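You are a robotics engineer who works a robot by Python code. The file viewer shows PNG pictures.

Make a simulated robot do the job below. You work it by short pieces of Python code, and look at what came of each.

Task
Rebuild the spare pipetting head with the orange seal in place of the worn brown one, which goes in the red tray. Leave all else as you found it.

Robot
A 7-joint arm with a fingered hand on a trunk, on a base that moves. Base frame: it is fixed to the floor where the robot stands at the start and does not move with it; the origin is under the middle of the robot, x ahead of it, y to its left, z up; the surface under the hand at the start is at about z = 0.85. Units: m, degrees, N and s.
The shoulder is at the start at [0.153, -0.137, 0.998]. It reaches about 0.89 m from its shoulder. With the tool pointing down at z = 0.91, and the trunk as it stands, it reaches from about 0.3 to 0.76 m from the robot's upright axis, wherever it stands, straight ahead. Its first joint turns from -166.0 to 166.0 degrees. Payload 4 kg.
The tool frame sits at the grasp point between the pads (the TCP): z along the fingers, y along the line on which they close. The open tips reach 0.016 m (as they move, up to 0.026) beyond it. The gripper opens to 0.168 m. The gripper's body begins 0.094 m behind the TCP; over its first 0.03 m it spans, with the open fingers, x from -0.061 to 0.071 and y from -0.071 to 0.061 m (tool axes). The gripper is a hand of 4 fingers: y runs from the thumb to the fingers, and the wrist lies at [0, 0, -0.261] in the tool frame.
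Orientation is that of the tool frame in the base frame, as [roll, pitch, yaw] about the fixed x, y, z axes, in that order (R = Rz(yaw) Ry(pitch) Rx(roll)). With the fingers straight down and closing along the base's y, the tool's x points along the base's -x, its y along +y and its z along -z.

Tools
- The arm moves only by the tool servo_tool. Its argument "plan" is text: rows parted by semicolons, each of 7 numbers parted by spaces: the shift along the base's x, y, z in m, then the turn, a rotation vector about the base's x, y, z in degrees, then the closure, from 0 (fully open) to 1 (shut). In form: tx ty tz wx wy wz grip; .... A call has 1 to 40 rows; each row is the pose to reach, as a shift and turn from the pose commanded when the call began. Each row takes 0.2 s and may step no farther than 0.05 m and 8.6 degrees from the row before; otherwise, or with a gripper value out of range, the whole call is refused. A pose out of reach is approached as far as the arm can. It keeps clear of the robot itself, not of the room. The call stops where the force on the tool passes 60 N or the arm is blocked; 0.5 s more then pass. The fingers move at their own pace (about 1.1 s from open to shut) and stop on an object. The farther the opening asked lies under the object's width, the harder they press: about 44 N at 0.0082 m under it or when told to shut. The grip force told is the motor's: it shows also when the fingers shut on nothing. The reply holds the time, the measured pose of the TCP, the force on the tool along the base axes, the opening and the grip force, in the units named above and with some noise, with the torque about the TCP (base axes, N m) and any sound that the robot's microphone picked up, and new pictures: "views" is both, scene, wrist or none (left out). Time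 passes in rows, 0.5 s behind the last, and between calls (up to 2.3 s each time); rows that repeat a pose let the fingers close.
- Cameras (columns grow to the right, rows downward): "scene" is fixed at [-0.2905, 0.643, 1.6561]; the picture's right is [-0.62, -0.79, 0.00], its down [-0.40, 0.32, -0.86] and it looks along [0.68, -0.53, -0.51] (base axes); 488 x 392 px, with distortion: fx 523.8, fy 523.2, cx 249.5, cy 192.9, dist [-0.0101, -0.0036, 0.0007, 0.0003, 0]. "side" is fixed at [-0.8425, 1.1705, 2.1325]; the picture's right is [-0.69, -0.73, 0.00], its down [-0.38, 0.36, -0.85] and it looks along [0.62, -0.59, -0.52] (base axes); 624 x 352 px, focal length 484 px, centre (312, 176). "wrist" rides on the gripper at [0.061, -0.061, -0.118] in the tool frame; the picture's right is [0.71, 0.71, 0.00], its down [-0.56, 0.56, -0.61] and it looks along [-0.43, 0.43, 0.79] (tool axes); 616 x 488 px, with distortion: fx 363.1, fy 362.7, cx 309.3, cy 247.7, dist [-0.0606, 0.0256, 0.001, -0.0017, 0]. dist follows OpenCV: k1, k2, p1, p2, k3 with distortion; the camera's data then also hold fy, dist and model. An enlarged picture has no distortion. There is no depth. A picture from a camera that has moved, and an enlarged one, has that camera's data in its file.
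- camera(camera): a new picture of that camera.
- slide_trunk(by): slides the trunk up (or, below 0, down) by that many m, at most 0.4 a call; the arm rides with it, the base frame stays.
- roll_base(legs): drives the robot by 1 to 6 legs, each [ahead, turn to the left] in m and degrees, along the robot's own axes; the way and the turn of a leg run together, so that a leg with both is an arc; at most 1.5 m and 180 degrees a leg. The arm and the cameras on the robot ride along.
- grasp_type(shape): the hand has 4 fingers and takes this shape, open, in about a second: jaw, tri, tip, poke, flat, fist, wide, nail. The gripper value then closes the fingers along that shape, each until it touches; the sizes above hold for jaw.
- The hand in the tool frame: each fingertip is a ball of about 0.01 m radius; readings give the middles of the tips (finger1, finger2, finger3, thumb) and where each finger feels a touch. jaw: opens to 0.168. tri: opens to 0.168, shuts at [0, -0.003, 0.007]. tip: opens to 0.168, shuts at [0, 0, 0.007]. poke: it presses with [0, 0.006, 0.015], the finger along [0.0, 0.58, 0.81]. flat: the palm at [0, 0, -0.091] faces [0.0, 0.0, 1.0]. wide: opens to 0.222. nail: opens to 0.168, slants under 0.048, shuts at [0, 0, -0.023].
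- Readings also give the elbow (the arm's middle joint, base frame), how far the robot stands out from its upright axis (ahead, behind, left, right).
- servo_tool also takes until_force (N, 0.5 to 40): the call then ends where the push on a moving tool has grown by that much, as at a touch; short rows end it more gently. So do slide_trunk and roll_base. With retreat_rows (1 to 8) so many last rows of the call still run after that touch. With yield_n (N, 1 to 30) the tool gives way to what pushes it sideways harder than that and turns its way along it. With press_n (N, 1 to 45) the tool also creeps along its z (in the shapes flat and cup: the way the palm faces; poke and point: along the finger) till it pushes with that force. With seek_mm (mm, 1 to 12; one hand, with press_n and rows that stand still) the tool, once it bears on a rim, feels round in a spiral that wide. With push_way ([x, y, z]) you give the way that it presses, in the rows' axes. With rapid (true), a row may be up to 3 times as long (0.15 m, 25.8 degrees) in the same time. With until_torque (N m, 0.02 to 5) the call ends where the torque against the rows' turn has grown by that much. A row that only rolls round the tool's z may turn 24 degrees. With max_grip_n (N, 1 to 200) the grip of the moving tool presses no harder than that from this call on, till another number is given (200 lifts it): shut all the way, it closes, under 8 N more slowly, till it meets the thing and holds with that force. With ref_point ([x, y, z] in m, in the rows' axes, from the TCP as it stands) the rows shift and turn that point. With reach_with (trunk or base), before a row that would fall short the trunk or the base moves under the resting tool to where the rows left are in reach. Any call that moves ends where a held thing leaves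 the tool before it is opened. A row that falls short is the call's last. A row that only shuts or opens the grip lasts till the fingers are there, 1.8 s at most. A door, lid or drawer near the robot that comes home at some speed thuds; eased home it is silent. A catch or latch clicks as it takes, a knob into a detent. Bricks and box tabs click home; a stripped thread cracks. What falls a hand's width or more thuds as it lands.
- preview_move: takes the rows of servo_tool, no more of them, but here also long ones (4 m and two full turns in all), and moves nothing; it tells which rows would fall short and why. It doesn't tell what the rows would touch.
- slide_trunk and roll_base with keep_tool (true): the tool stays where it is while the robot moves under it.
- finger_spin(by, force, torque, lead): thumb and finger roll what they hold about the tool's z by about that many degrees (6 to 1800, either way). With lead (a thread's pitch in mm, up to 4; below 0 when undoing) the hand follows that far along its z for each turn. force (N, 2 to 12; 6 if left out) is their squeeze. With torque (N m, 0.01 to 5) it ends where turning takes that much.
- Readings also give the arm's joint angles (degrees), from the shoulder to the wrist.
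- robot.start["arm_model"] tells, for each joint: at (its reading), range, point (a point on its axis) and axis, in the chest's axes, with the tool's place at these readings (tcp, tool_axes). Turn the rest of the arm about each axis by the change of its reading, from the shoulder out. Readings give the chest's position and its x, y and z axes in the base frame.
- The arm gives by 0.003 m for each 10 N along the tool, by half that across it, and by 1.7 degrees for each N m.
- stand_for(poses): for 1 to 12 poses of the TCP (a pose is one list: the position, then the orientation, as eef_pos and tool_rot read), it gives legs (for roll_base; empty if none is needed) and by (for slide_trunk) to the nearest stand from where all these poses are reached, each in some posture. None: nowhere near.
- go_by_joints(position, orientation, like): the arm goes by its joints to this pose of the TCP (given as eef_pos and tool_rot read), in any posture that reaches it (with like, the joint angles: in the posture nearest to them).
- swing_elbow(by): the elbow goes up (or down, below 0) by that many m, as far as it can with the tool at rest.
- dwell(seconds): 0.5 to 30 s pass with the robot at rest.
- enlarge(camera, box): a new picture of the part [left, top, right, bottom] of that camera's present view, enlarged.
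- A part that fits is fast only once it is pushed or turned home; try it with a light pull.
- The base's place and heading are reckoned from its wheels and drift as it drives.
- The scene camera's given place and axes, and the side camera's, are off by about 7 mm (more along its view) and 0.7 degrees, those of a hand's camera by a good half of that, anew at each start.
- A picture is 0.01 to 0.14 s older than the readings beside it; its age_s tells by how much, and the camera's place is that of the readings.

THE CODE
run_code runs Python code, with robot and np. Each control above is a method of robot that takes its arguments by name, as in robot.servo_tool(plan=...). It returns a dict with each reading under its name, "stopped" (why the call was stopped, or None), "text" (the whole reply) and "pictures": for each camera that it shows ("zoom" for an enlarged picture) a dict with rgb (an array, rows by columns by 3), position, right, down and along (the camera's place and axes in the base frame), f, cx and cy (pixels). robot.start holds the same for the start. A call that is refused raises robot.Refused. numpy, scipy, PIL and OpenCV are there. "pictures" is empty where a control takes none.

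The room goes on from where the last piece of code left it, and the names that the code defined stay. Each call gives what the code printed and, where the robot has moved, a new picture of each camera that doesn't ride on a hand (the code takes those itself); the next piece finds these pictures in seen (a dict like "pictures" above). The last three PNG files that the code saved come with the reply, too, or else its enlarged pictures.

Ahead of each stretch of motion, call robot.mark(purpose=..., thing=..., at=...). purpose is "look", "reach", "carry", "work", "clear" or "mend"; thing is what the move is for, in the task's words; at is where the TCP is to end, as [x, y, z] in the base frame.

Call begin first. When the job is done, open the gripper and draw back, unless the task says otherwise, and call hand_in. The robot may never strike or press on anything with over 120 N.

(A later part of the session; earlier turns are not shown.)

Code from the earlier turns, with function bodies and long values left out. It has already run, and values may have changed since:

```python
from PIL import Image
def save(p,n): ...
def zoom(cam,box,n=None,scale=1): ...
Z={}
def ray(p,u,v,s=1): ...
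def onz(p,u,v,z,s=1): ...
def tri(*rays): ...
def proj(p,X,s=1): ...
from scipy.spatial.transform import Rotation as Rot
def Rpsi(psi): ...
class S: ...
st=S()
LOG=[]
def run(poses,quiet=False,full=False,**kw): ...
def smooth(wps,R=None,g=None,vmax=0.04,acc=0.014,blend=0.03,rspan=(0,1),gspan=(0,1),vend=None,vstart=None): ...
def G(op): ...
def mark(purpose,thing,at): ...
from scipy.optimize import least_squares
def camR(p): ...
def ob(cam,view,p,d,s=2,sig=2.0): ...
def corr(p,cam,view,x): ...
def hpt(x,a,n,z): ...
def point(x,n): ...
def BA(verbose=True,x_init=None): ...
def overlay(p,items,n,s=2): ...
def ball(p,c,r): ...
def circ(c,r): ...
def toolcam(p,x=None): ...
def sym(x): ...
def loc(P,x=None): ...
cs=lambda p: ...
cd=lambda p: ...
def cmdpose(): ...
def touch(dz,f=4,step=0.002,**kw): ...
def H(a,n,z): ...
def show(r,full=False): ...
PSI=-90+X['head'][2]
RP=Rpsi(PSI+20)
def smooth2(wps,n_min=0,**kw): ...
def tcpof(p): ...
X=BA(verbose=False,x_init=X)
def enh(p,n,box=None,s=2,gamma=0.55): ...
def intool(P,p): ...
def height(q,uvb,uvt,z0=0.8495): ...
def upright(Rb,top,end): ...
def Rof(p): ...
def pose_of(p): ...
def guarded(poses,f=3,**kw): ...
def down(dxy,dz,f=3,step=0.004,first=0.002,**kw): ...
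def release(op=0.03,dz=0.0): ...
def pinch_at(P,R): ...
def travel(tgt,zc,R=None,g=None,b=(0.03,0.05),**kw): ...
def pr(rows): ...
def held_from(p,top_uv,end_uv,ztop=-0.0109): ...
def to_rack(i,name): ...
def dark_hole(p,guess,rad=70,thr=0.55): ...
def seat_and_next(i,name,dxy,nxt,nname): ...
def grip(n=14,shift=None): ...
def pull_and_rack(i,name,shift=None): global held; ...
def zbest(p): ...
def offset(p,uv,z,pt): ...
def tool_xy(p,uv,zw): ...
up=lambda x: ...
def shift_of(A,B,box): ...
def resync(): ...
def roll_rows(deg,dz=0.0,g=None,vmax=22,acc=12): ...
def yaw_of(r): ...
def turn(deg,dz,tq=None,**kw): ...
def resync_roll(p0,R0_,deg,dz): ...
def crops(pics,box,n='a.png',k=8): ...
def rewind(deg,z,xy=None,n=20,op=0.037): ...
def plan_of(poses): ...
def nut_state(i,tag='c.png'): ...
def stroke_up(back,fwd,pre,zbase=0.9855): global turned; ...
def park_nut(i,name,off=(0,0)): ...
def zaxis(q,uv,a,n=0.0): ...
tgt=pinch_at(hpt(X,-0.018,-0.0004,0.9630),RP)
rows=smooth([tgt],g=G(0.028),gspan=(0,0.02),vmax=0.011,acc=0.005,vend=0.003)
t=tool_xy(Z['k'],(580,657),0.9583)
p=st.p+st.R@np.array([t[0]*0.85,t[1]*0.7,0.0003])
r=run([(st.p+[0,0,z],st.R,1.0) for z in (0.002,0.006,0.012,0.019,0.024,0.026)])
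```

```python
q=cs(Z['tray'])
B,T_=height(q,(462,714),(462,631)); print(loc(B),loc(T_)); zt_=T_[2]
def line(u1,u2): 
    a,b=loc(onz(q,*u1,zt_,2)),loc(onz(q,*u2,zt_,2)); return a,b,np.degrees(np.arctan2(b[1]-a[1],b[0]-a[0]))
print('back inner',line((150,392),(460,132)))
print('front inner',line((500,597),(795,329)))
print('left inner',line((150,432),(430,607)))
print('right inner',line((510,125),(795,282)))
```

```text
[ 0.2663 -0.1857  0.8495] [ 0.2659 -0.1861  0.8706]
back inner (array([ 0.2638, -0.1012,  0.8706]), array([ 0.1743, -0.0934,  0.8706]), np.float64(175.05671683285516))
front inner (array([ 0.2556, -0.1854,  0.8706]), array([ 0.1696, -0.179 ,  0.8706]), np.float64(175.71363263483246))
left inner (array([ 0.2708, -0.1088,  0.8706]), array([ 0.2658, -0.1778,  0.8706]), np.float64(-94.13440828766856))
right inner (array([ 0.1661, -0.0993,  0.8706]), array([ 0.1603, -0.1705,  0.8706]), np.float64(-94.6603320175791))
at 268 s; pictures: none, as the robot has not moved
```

```python
R60=Rpsi(PSI+60)
tgt=hpt(X,0.217,-0.1405,0.8685+0.006)
mark('carry','worn brown seal',tgt-[0,0,0.006])
rows=smooth([st.p+[0,0,0.03],np.r_[tgt[:2],1.01],tgt],R=R60,blend=[0.02,0.05],rspan=(0.08,0.75),vend=0.007,vmax=0.035); pr(rows)
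t=robot.preview_move(plan=plan_of(rows))['text']; print(t[:100])
r=run(rows)
r=down((0,0),0.011,f=2.2,step=0.002)
Z['k']=zoom('wrist',[150,110,470,365],'a.png',2)
zoom('scene',[165,250,285,355],'b.png',2);
```

```text
(-0.017 -0.002 0.996) (-0.012 -0.005 1.014) (0.014 -0.021 1.018) (0.043 -0.038 1.016) (0.072 -0.055 1.015) (0.101 -0.072 1.014) (0.130 -0.089 1.013) (0.159 -0.106 1.012) (0.188 -0.123 1.009) (0.211 -0.137 0.991) (0.217 -0.141 0.958) (0.217 -0.141 0.928) (0.217 -0.141 0.905) (0.217 -0.141 0.888) (0.217 -0.141 0.878) (0.217 -0.141 0.875)
every row is in reach
fingertips at the last pose, as now bent (base frame): [[0.293, 0.234, 0.87], 
cmd [0.3838 0.201  0.8745] | clock=272.0 eef_pos=[0.3843, 0.2022, 0.8764] tool_rot=[180.0, -0.1, 160.1] contact_force=[-0.3, -0.6, 0.3] ft_torque=[0.01, -0.02, -0.01] opening=0.0115 grasp_force=8.2 fingertips=[[0.0975, 0.0006, 0.0057], [0.0006, 0.0143, 0.0061], [-0.0984, -0.0004, 0.0049], [0.0007, -0.0135, 0.006]] touch=[None, [-0.0002, 0.0072, 0.0058], None, [0.0, -0.006, 0.0058]]
cmd [0.3838 0.201  0.8705] | clock=273.3 eef_pos=[0.384, 0.2018, 0.8713] tool_rot=[179.8, 0.0, 159.9] contact_force=[0.6, -0.2, 2.0] ft_torque=[0.0, -0.04, 0.01] opening=0.0112 grasp_force=8.2 fingertips=[[0.0975, 0.0006, 0.0057], [0.0006, 0.0143, 0.0061], [-0.0984, -0.0004, 0.0049], [0.0007, -0.0135, 0.006]] touch=[None, [0.0, 0.0085, 0.0071], None, [-0.0008, -0.0062, 0.0059]]
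    stopped in row 4: the force on the tool changed by as much as was asked; the commanded pose now lies on the row's line, as far along as the tool got
at 273 s; pictures: scene, side, a.png, b.png
```

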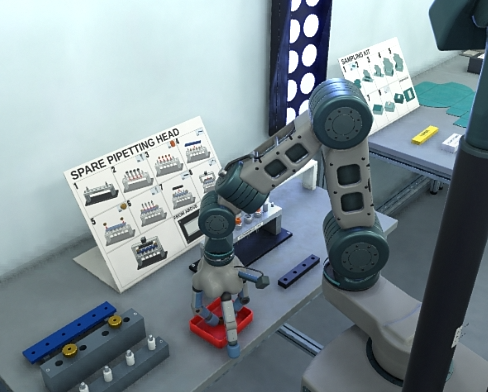

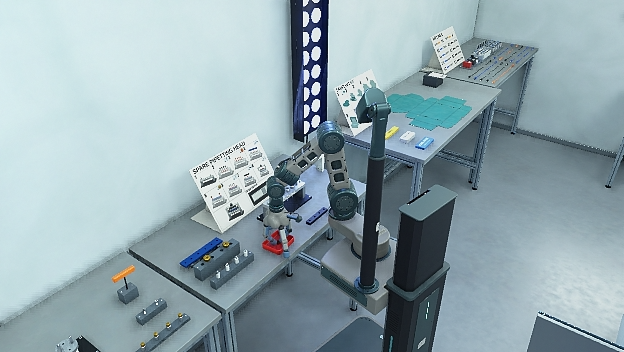

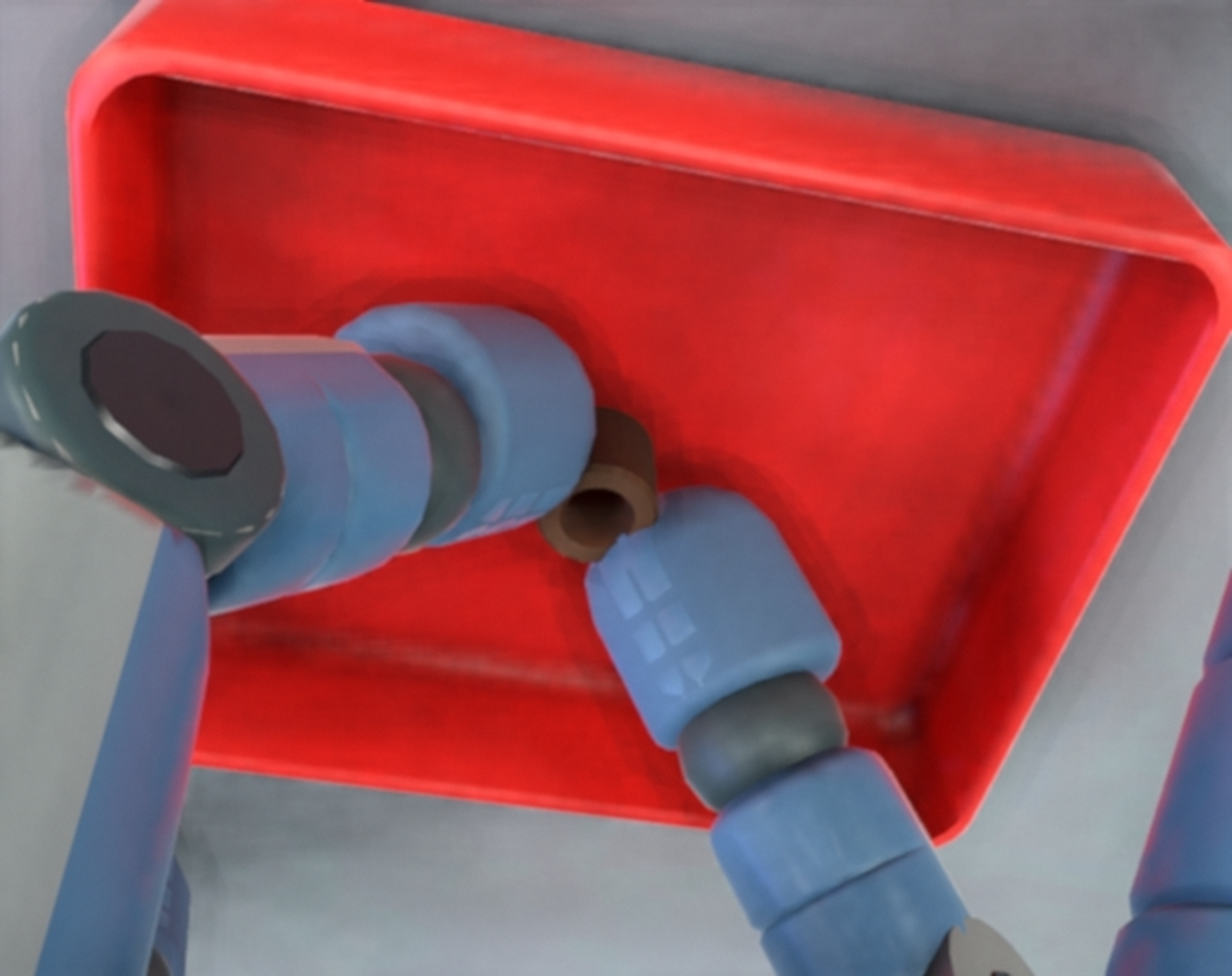

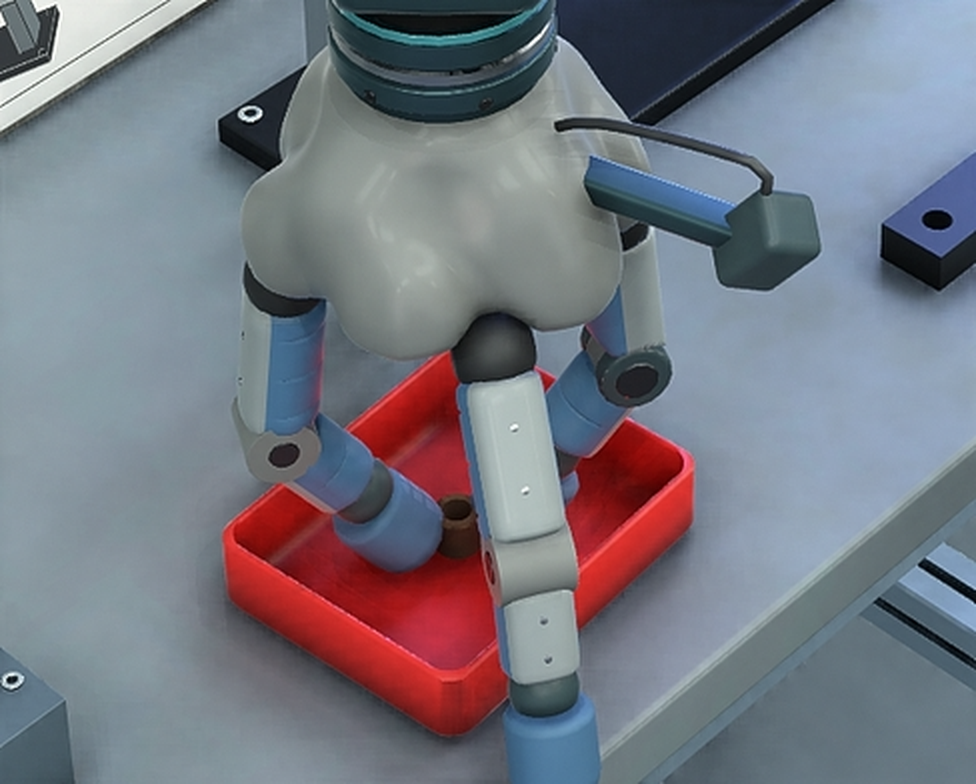

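```python
mark('clear','worn brown seal',st.p+[0,0,0.06])
release(0.024,dz=0.001)
PS=hpt(X,-0.3139,-0.1242,0.8625)
tgt=pinch_at(np.r_[PS[:2],0.8715],RP)
mark('reach','orange seal',tgt-[0,0,0.004])
rows=smooth([np.r_[st.p[:2],0.995],np.r_[tgt[:2],0.96],tgt],R=RP,g=G(0.028),blend=[0.05,0.04],rspan=(0.1,0.45),vend=0.005); pr(rows)
print(robot.preview_move(plan=plan_of(rows))['text'][:100])
r=run(rows)
Z['k']=zoom('wrist',[200,120,420,300],'a.png',2); print(loc(pose_of(Z['k'])[0]),loc(st.p))
zoom('scene',[180,285,265,355],'b.png',2)
Z['ks']=zoom('scene',[320,185,390,241],'c.png',2)
```

```text
cmd [0.3838 0.201  0.8715] | clock=274.0 eef_pos=[0.384, 0.2011, 0.8718] tool_rot=[-179.9, -0.1, 160.1] contact_force=[0.1, 0.2, 0.0] ft_torque=[-0.01, 0.0, 0.02] opening=0.0187 grasp_force=0.1 fingertips=[[0.0991, 0.0, 0.004], [0.0, 0.0171, 0.0066], [-0.0989, 0.0003, 0.0036], [0.0004, -0.0167, 0.0063]]
(0.217 -0.141 0.879) (0.217 -0.141 0.899) (0.217 -0.141 0.932) (0.213 -0.140 0.970) (0.183 -0.139 0.991) (0.145 -0.138 0.990) (0.106 -0.137 0.988) (0.068 -0.136 0.985) (0.030 -0.135 0.983) (-0.008 -0.134 0.980) (-0.047 -0.133 0.978) (-0.085 -0.131 0.975) (-0.123 -0.130 0.973) (-0.161 -0.129 0.970) (-0.199 -0.128 0.968) (-0.238 -0.127 0.965) (-0.272 -0.126 0.963) (-0.301 -0.125 0.954) (-0.313 -0.124 0.932) (-0.314 -0.124 0.910) (-0.314 -0.124 0.894) (-0.314 -0.124 0.882) (-0.314 -0.124 0.874) (-0.314 -0.124 0.872)
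every row is in reach
fingertips at the last pose, as now bent (base frame): [[0.444, -0.233, 0.868]
cmd [ 0.4925 -0.3193  0.8715] | clock=279.1 eef_pos=[0.4919, -0.3207, 0.8721] tool_rot=[180.0, 0.2, 120.3] contact_force=[-0.1, 0.3, -0.1] ft_torque=[-0.04, 0.0, -0.02] opening=0.0263 grasp_force=0.1 fingertips=[[0.1239, 0.0004, -0.0137], [0.0003, 0.0225, 0.007], [-0.1234, -0.0006, -0.0127], [0.0003, -0.0237, 0.0076]]
[-0.3141 -0.1235  0.8714] [-0.3143 -0.1244  0.8715]
at 279 s; pictures: scene, side, a.png, b.png, c.png
```

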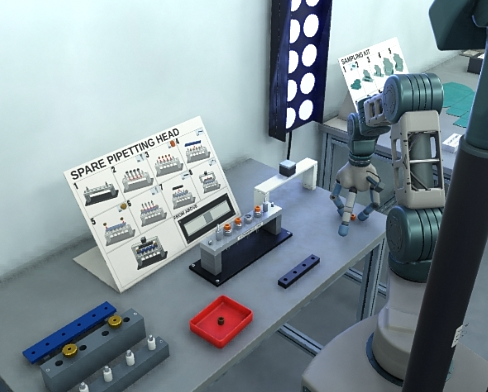

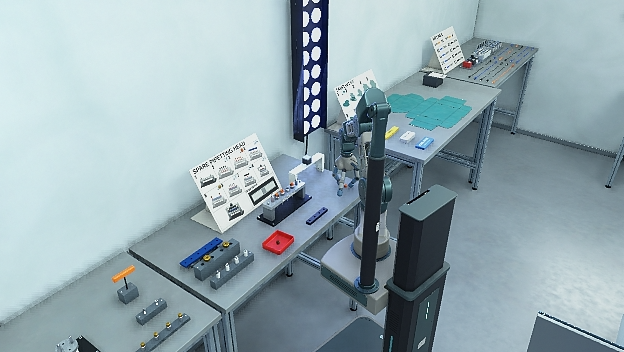

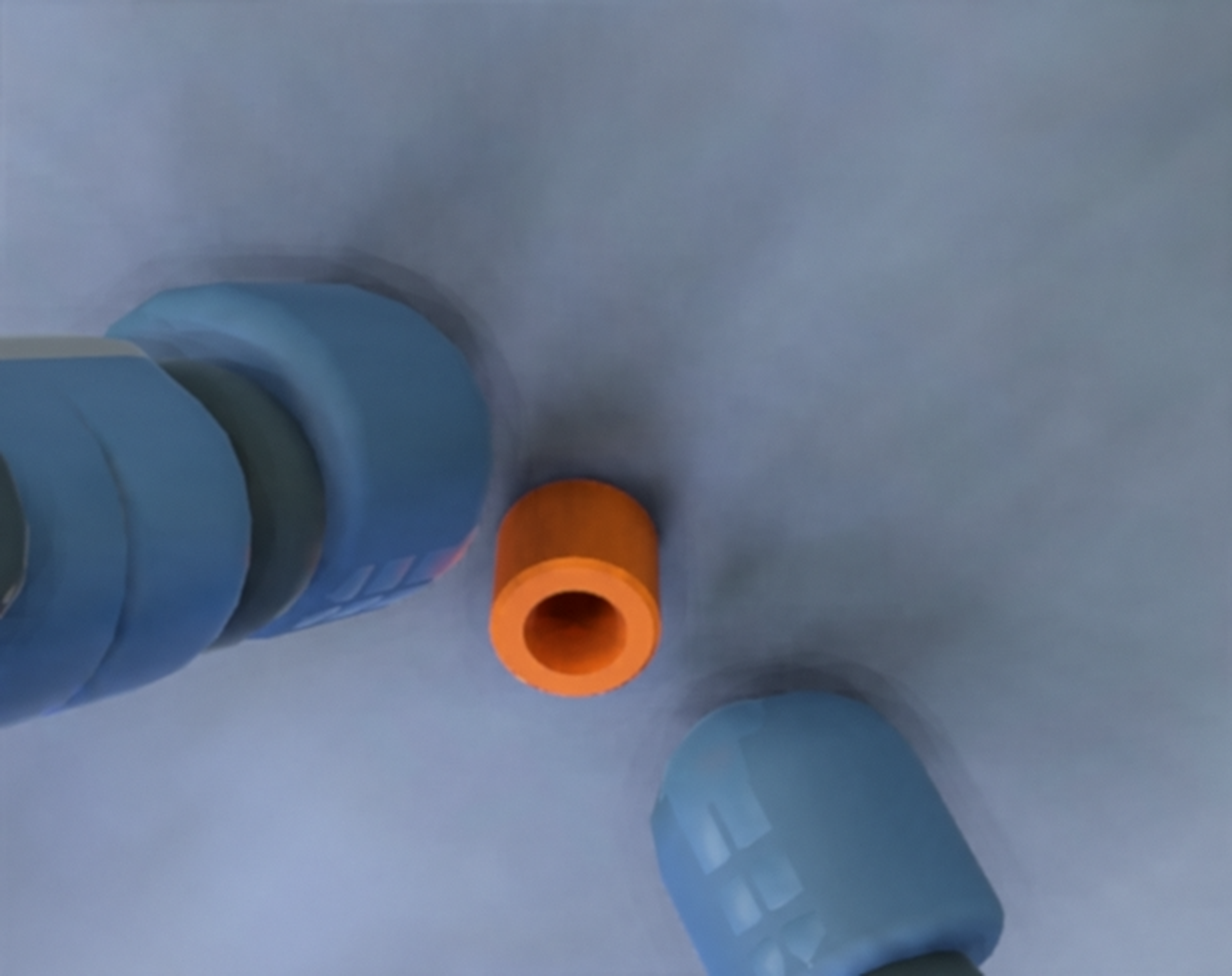

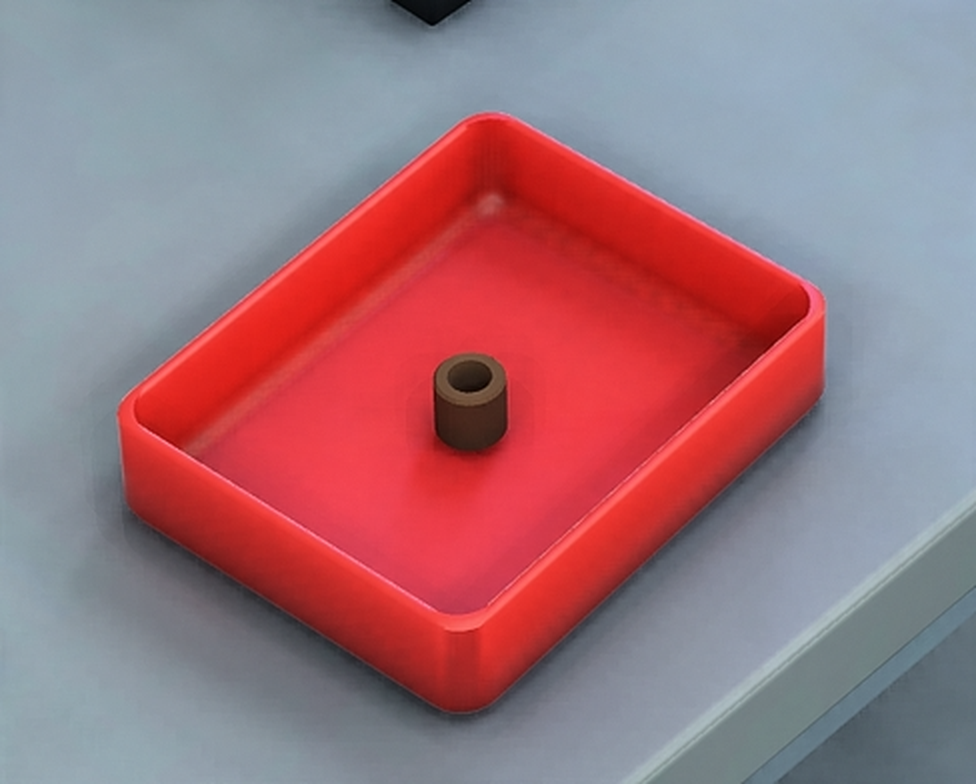

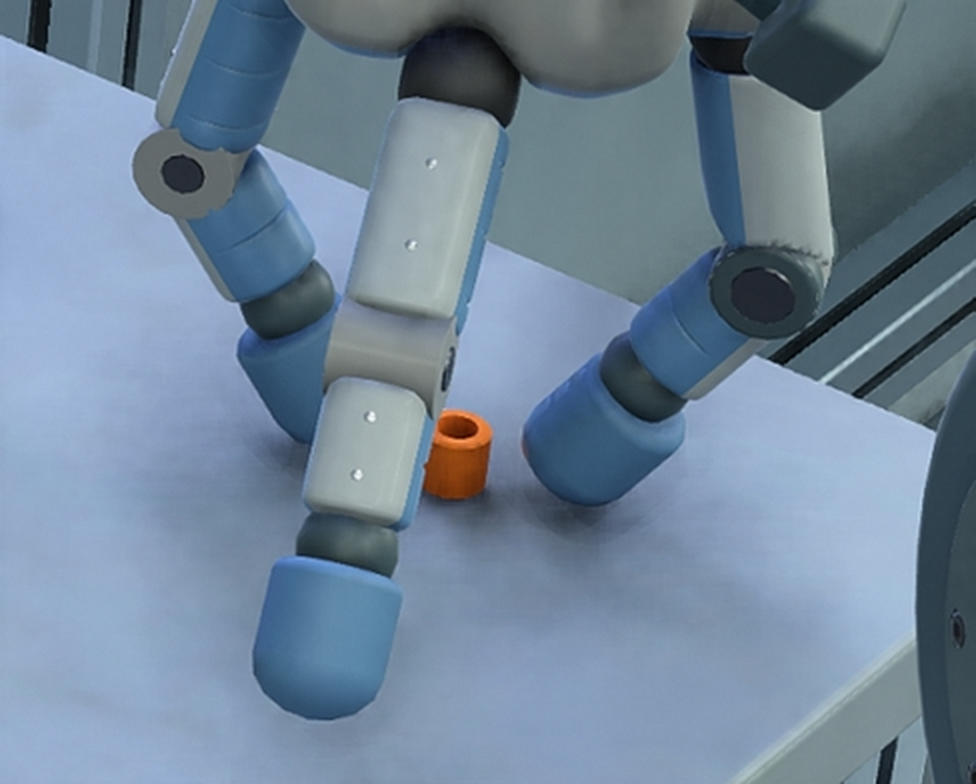

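```python
t=tool_xy(Z['k'],(575,632),0.8625); print(t)
dw=st.R@np.array([t[0],t[1],0])
r=down(dw[:2],0.007,f=2.0,step=0.0015,first=0.001)
Z['k']=zoom('wrist',[200,120,420,300],'a.png',2); print(loc(pose_of(Z['k'])[0]),loc(st.p))
```

```text
[ 0.0006 -0.0009  0.0091]
cmd [ 0.4915 -0.3191  0.8671] | clock=280.7 eef_pos=[0.4908, -0.3198, 0.8676] tool_rot=[180.0, 0.2, 120.3] contact_force=[0.2, -0.2, 1.6] ft_torque=[-0.02, 0.0, -0.01] opening=0.0272 grasp_force=0.2 fingertips=[[0.1239, 0.0004, -0.0137], [0.0003, 0.0225, 0.007], [-0.1234, -0.0006, -0.0127], [0.0003, -0.0237, 0.0076]] touch=[None, None, None, [0.0019, -0.0242, 0.0182]]
    stopped in row 5: the force on the tool changed by as much as was asked; the commanded pose now lies on the row's line, as far along as the tool got
[-0.3147 -0.1241  0.8696] [-0.314  -0.1254  0.8671]
at 281 s; pictures: scene, side, a.png
```

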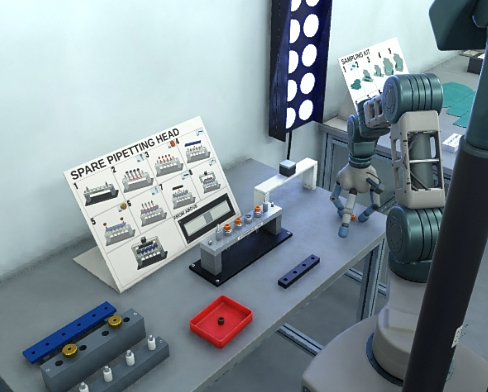

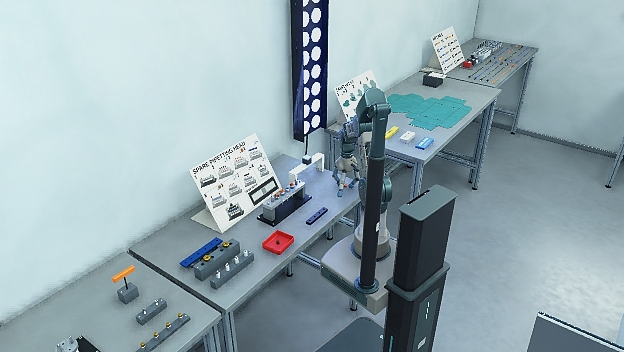

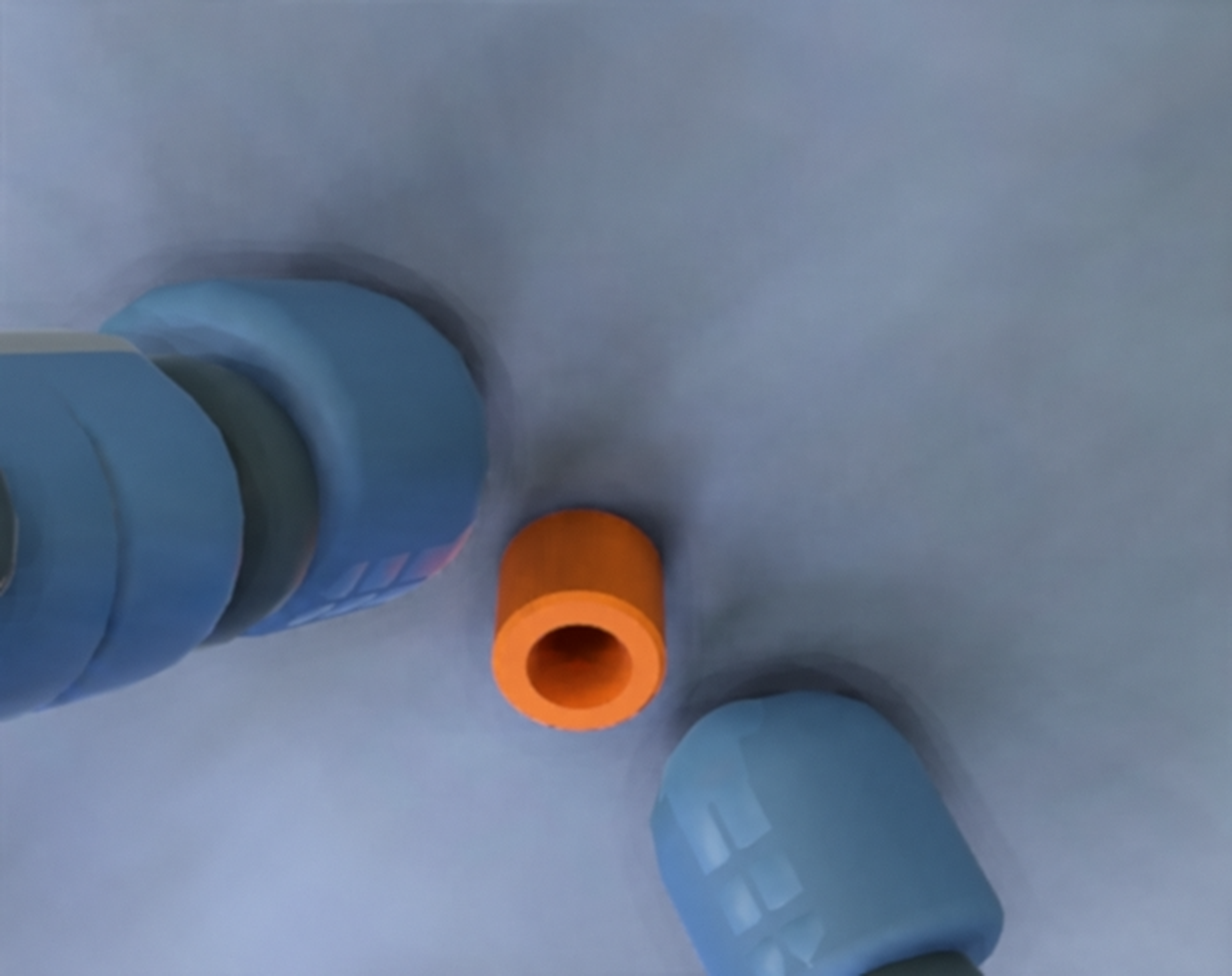

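```python
p=st.p+[0,0,0.0005]
r=run([(p,st.R,st.g),(p,st.R,1.0)],max_grip_n=8)
if r['grasp_force']<5: r=run([(p,st.R,1.0)])
Z['og']=zoom('wrist',[200,120,420,300],'a.png',2); print(loc(pose_of(Z['og'])[0]),loc(st.p))
Z['ks']=zoom('scene',[320,185,390,241],'c.png',2)
```

```text
cmd [ 0.4915 -0.3191  0.8676] | clock=282.4 eef_pos=[0.4912, -0.3193, 0.8676] tool_rot=[180.0, 0.2, 120.3] contact_force=[0.2, 0.5, -0.4] ft_torque=[0.01, 0.02, -0.01] opening=0.0117 grasp_force=8.4 fingertips=[[0.1126, -0.0002, -0.0035], [0.0003, 0.0133, 0.0058], [-0.1124, -0.0002, -0.0041], [-0.0004, -0.0136, 0.0058]] touch=[None, [-0.0004, 0.0075, 0.0057], None, [-0.0008, -0.0065, 0.0062]]
[-0.3143 -0.1236  0.8696] [-0.314  -0.1254  0.8676]
at 282 s; pictures: scene, side, a.png, c.png
```

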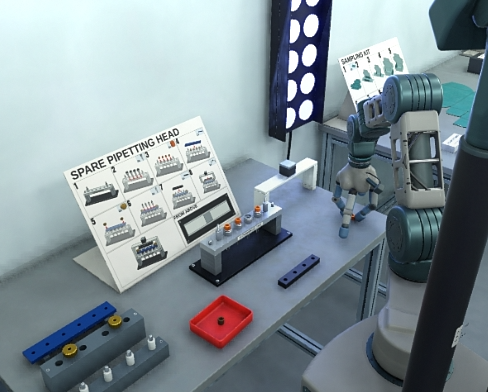

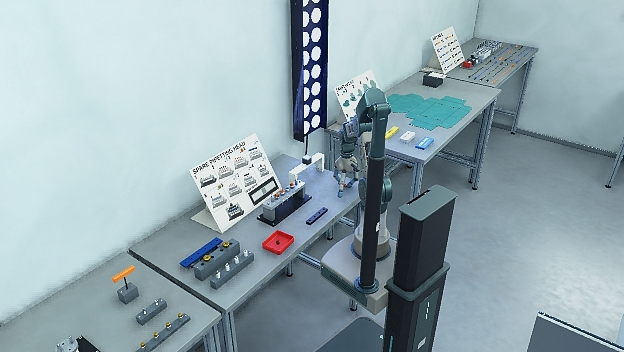

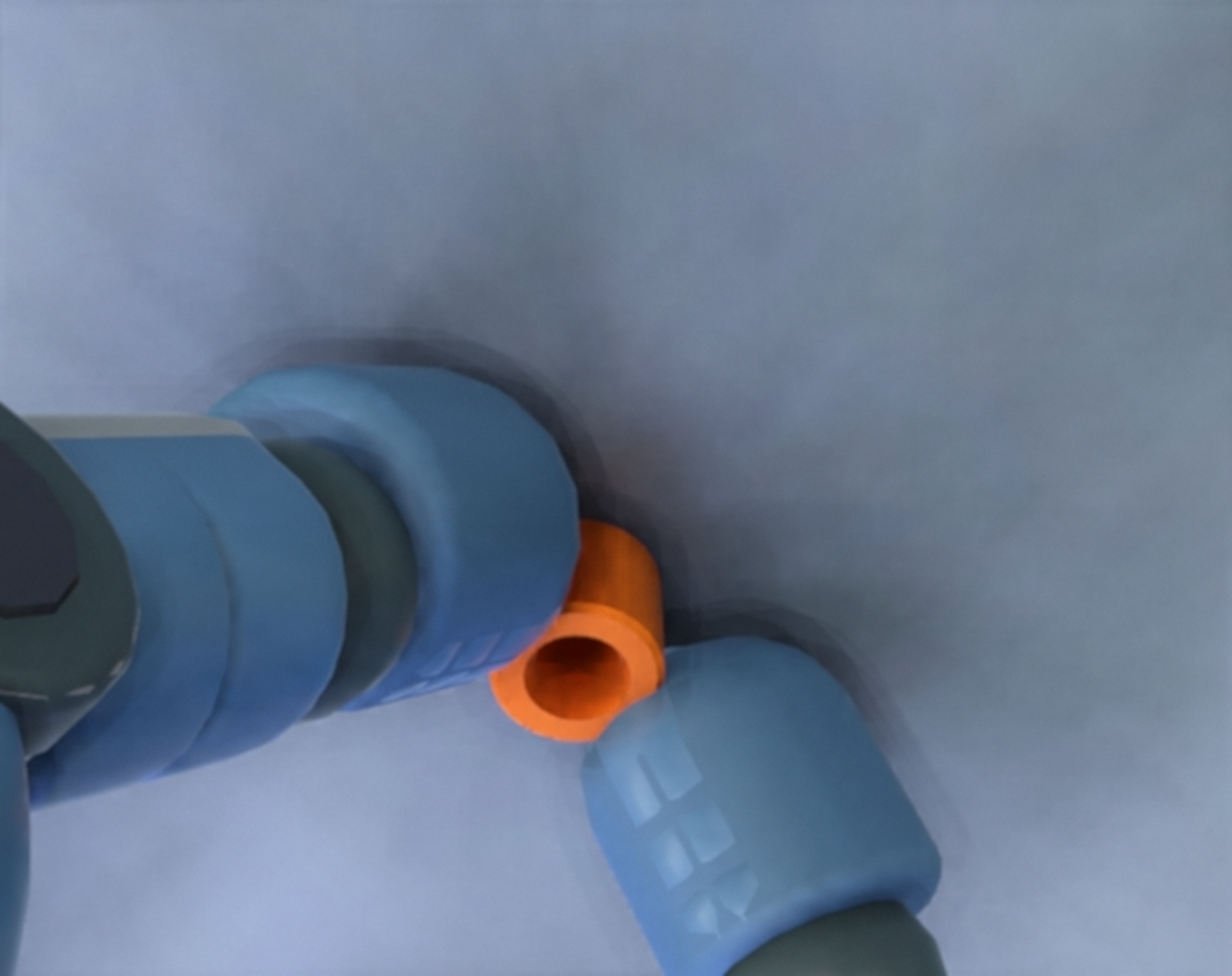

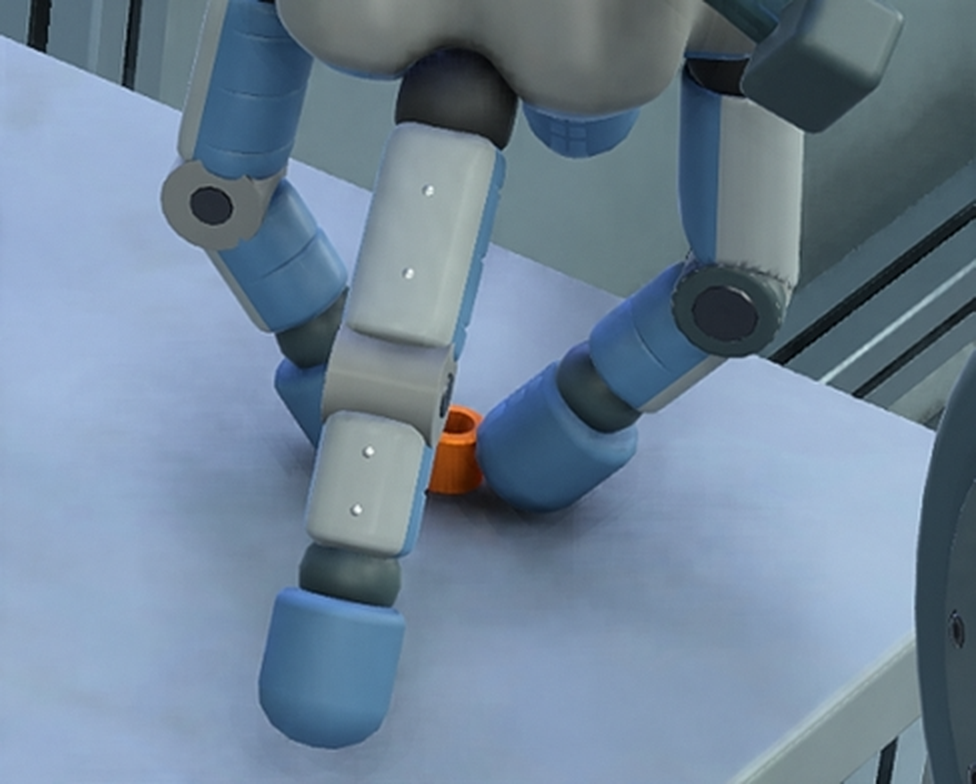

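```python
sp=onz(toolcam(Z['og']),577,678,0.004,2); print(sp)
tgt=hpt(X,-0.018,-0.0005,0.9700)-RP@np.array([sp[0],sp[1],0])
mark('carry','orange seal',tgt-[0,0,0.007])
rows=smooth([np.r_[st.p[:2],1.0],np.r_[tgt[:2],1.025],tgt],blend=[0.05,0.025],vend=0.004,vstart=0.007,vmax=0.035); pr(rows)
r=run(rows)
Z['k']=zoom('wrist',[200,120,420,300],'a.png',2); print(loc(pose_of(Z['k'])[0]),loc(st.p))
Z['ks']=zoom('scene',[205,190,275,246],'c.png',2)
```

```text
[ 0.0003 -0.0002  0.004 ]
(-0.314 -0.125 0.871) (-0.314 -0.125 0.882) (-0.314 -0.125 0.899) (-0.314 -0.125 0.923) (-0.314 -0.125 0.953) (-0.305 -0.121 0.985) (-0.278 -0.110 1.002) (-0.247 -0.097 1.006) (-0.216 -0.084 1.008) (-0.184 -0.071 1.011) (-0.153 -0.057 1.014) (-0.122 -0.044 1.016) (-0.092 -0.031 1.019) (-0.065 -0.020 1.021) (-0.042 -0.010 1.023) (-0.024 -0.003 1.018) (-0.018 -0.000 1.002) (-0.018 -0.000 0.988) (-0.018 -0.000 0.978) (-0.018 -0.000 0.972) (-0.018 -0.000 0.970)
cmd [ 0.563 -0.006  0.97 ] | clock=287.0 eef_pos=[0.564, -0.0064, 0.9699] tool_rot=[-179.9, -0.1, 120.1] contact_force=[0.0, 0.2, 0.7] ft_torque=[0.01, -0.01, -0.01] opening=0.0116 grasp_force=8.0 fingertips=[[0.0965, -0.0002, 0.0046], [0.0003, 0.0133, 0.0058], [-0.0969, 0.0004, 0.0047], [-0.0004, -0.0136, 0.0058]] touch=[None, [0.0001, 0.0078, 0.0053], None, [-0.0003, -0.0065, 0.0061]]
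[-0.0179  0.0002  0.9716] [-0.0182 -0.0002  0.97  ]
at 287 s; pictures: scene, side, a.png, c.png
```

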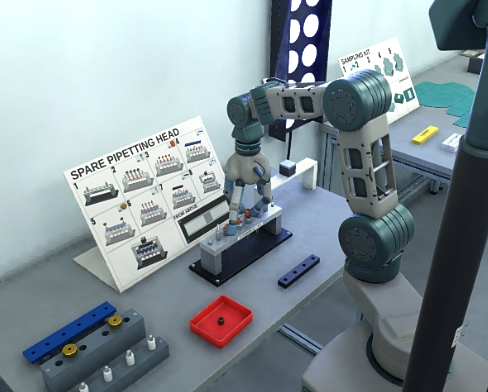

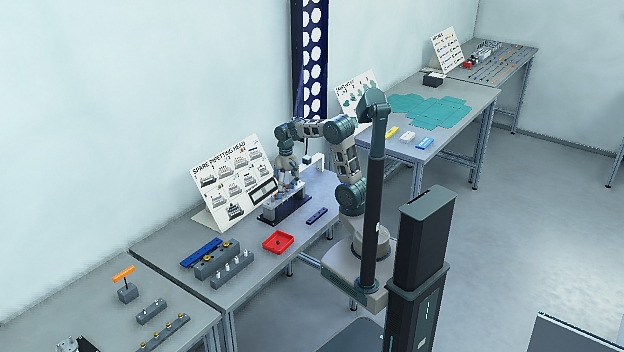

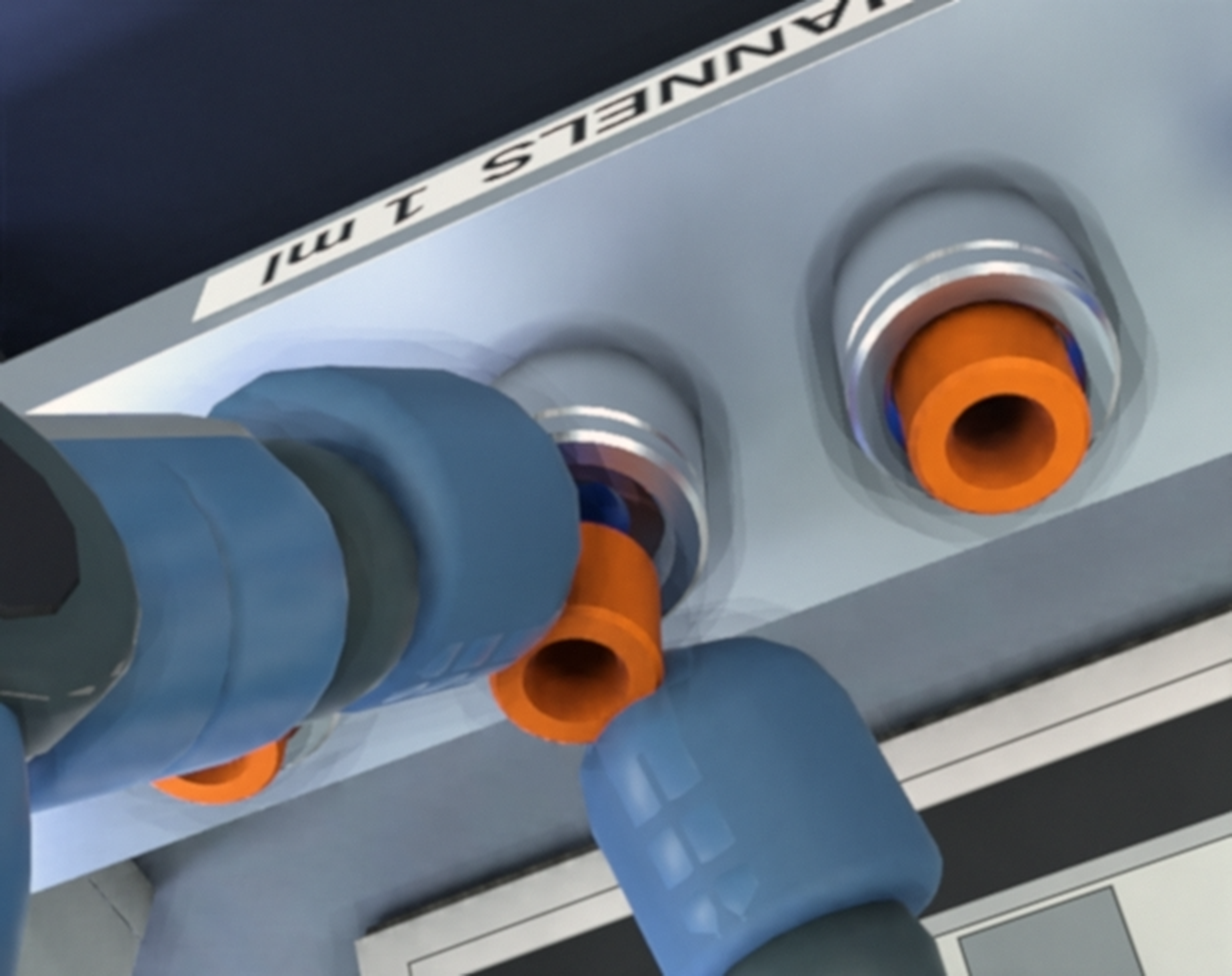

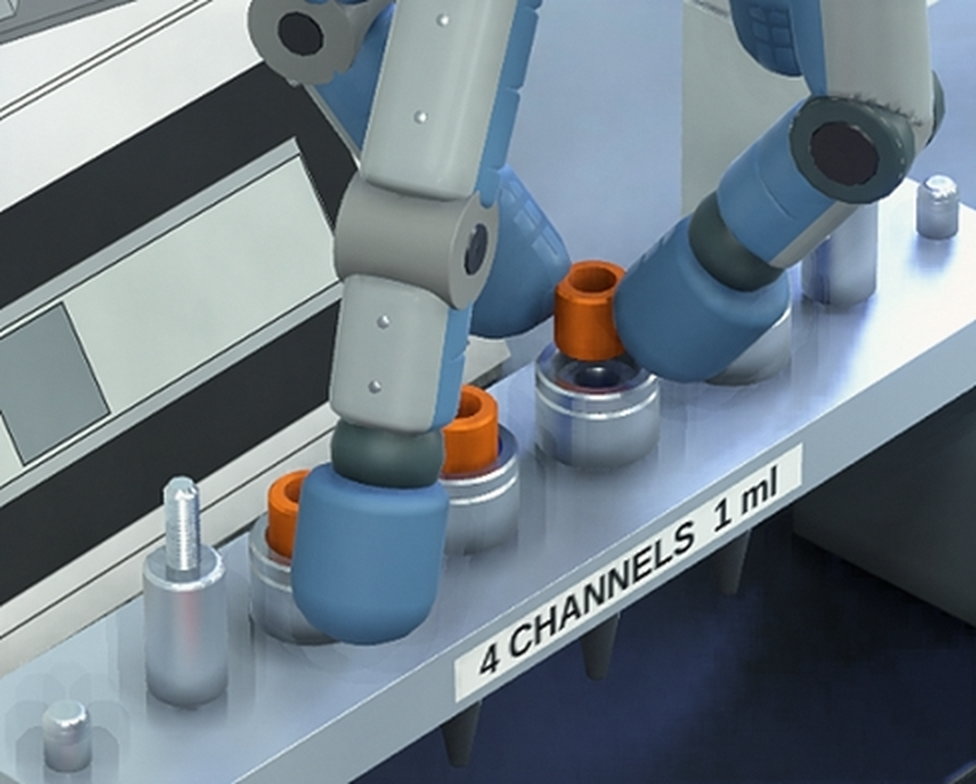

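```python
def onn(q,uv,n):
    o,d=ray(q,*uv,2); lo=loc(o); ld=loc(o+d)-lo; return o+d*(n-lo[1])/ld[1]
q=cs(Z['open'])
F={'labRT':onn(q,(803,443),-0.0249),'labRB':onn(q,(801,484),-0.0249),'labLT':onn(q,(454,660),-0.0249),'labLB':onn(q,(457,702),-0.0249)}
for k in F: print(k,loc(F[k]))
F['seal2']=hpt(X,0.0178,-0.0002,0.9583); F['cardBR']=X['p_cardBR']
def fit_pose(pw,feats,sobs=(),sig=2.5,verbose=True):
    t0,R=pose_of(pw); q0=corr(pw,'wrist',None,X); tb=(t0+st.p+np.array(LOG[-1]['eef_pos']))/3
    def res(v):
        t=v[:3]; dR=Rot.from_rotvec(v[3:],degrees=True).as_matrix(); q=dict(q0)
        q['position']=t+dR@(q0['position']-t0)
        for k in('right','down','along'): q[k]=dR@q0[k]
        out=[(proj(q,P,2)[0]-uv)/sig for P,uv in feats]
        out+=[(proj(cs(ps),t+dR@R@np.array(pt),2)[0]-uv)/sg for ps,pt,uv,sg in sobs]
        return np.r_[np.concatenate(out),(t-tb)/0.0006,v[3:]/0.08]
    s=least_squares(res,np.r_[tb,0,0,0],x_scale=np.r_[[1e-3]*3,[0.1]*3])
    if verbose: print('fit',loc(s.x[:3]),'+-',np.sqrt(np.diag(np.linalg.inv(s.jac.T@s.jac)))[:3],'cmd',loc(st.p),'res',np.round(s.fun,1))
    return s.x[:3],Rot.from_rotvec(s.x[3:],degrees=True).as_matrix()@R
sp=onz(toolcam(Z['k']),576,679,0.004,2)
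t,R=fit_pose(Z['k'],[(F['labRT'],(193,320)),(F['labRB'],(209,276)),(F['seal2'],(1000,441)),(F['cardBR'],(357,941))],[(Z['ks'],sp,(595,280),2.0)])
print('seal top',loc(t+R@sp))
print('cup by scene',loc(onz(cs(Z['ks']),597.5,366,0.9485,2)))
```

```text
labRT [-0.0457 -0.0249  0.9298]
labRB [-0.0454 -0.0249  0.9211]
labLT [ 0.0449 -0.0249  0.9302]
labLB [ 0.0442 -0.0249  0.921 ]
fit [-0.0189  0.0011  0.9709] +- [0.0002 0.0001 0.0003] cmd [-0.0182 -0.0002  0.97  ] res [-1.8  0.8 -0.6  0.9  1.4  0.4  0.1 -0.4  0.4 -2.3  1.6 -0.8  0.7 -0.5
  0.2  0.2]
seal top [-0.0189  0.0008  0.9669]
cup by scene [-0.0184 -0.0001  0.9485]
at 287 s; pictures: none, as the robot has not moved
```

```python
def HV(da,dn): return (hpt(X,da,dn,0)-hpt(X,0,0,0))[:2]
r=down(HV(0.0004,-0.0009),0.010,f=2.2,step=0.0015,first=0.001)
Z['k']=zoom('wrist',[200,120,420,300],'a.png',2); print(loc(pose_of(Z['k'])[0]),loc(st.p))
Z['ks']=zoom('scene',[205,190,275,246],'c.png',2)
```

```text
cmd [ 0.562  -0.0058  0.9664] | clock=288.6 eef_pos=[0.5618, -0.0049, 0.967] tool_rot=[-180.0, -0.1, 120.2] contact_force=[0.2, -0.1, 1.3] ft_torque=[-0.02, -0.01, 0.04] opening=0.0118 grasp_force=7.8 fingertips=[[0.0965, -0.0002, 0.0046], [0.0003, 0.0133, 0.0058], [-0.0969, 0.0004, 0.0047], [-0.0004, -0.0136, 0.0058]] touch=[None, [0.0004, 0.0067, 0.006], None, [-0.0015, -0.0068, 0.0061]]
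    stopped in row 5: the force on the tool changed by as much as was asked; the commanded pose now lies on the row's line, as far along as the tool got
[-0.017   0.0001  0.968 ] [-0.0178 -0.0012  0.9664]
at 289 s; pictures: scene, side, a.png, c.png
```

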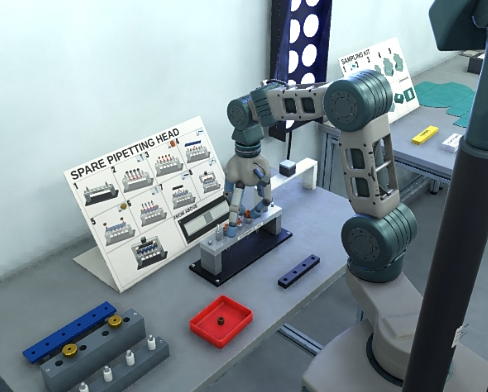

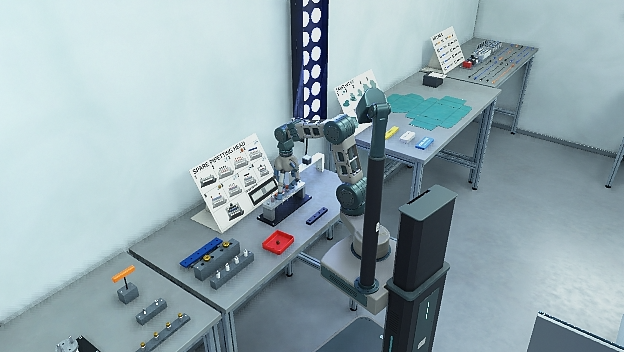

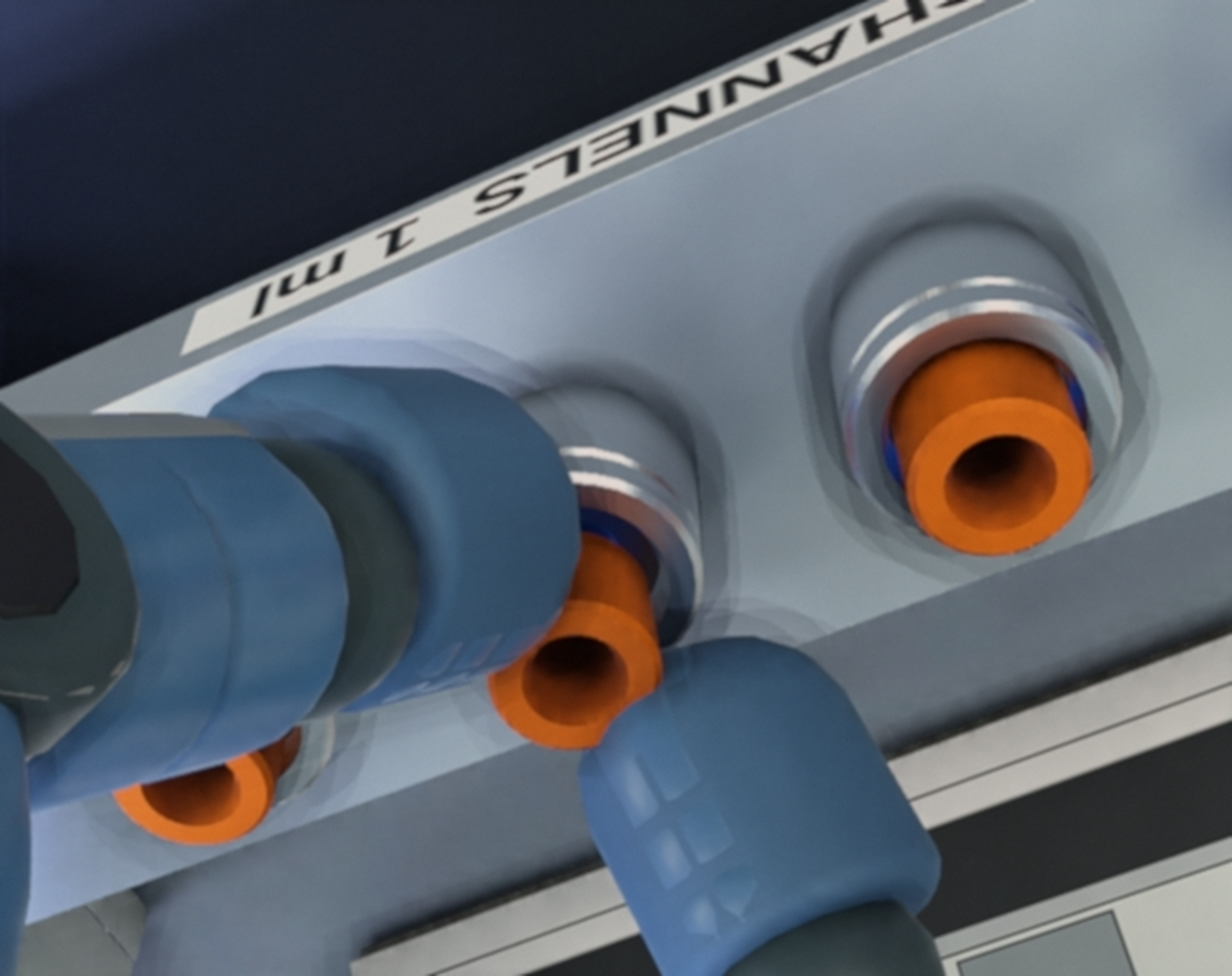

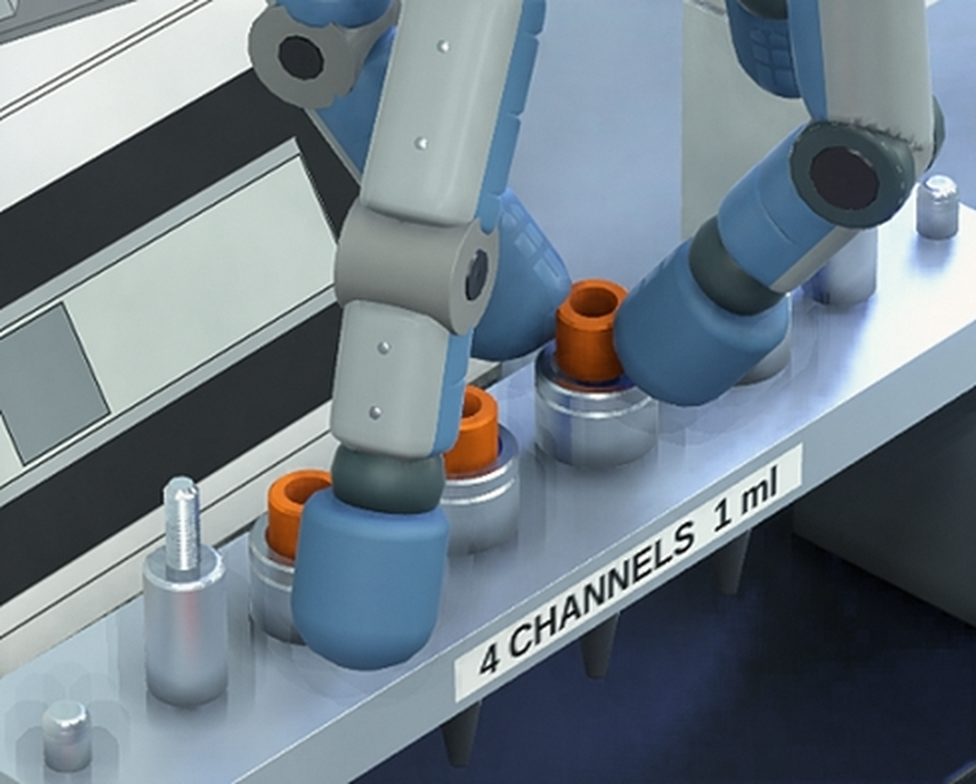

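```python
sp=onz(toolcam(Z['k']),575,677,0.004,2); print(sp)
t,R=fit_pose(Z['k'],[(F['labRT'],(181,355)),(F['labRB'],(197,311)),(F['seal2'],(1000,482)),(F['cardBR'],(351,962))],[(Z['ks'],sp,(595,299),2.0)])
print('seal top',loc(t+R@sp))
def posed(pw,t,R):
    t0,R0_=pose_of(pw); q0=corr(pw,'wrist',None,X); dR=R@R0_.T; q=dict(q0); q['position']=t+dR@(q0['position']-t0)
    for k in('right','down','along'): q[k]=dR@q0[k]
    return q
def circ3(c,ax,r):
    ax=ax/np.linalg.norm(ax); u=np.cross(ax,[1,0,0]); u/=np.linalg.norm(u); v=np.cross(ax,u)
    return [c+r*(np.cos(t)*u+np.sin(t)*v) for t in np.linspace(0,2*np.pi,48)]
def seal_items(t,R,sp,tilt):
    ax=R@np.array([np.sin(np.radians(tilt)),0,np.cos(np.radians(tilt))]); T=t+R@sp
    print('bottom',loc(T+ax*0.013))
    it=[(circ3(T,ax,0.0042),(0,255,0),True),(circ3(T+ax*0.0005,ax,0.007),(0,255,0),True),(circ3(T+ax*0.0125,ax,0.007),(0,255,255),True)]
    for a in(-0.018,0.018): it+=[(circ(hpt(X,a,0,0.9485),0.0078),(255,255,0),True),(circ(hpt(X,a,0,0.9478),0.011),(255,0,0),True)]
    return it
it=seal_items(t,R,sp,-8)
overlay(posed(Z['k'],t,R),it,'a.png'); overlay(cs(Z['ks']),it,'b.png',s=5)
Image.open('b.png').crop((1150,600,1850,1250)).save('b.png')
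```

```text
[ 0.0002 -0.0004  0.004 ]
fit [-0.0178 -0.0002  0.9675] +- [0.0002 0.0001 0.0003] cmd [-0.0178 -0.0012  0.9664] res [-1.5  0.6 -0.1 -0.1  0.4  0.5  0.2 -0.8  1.3 -0.7  1.1 -0.8  0.6 -0.1
  0.5  0. ]
seal top [-0.0177 -0.0006  0.9635]
bottom [-0.0194 -0.      0.9506]
at 289 s; pictures: a.png, b.png
```

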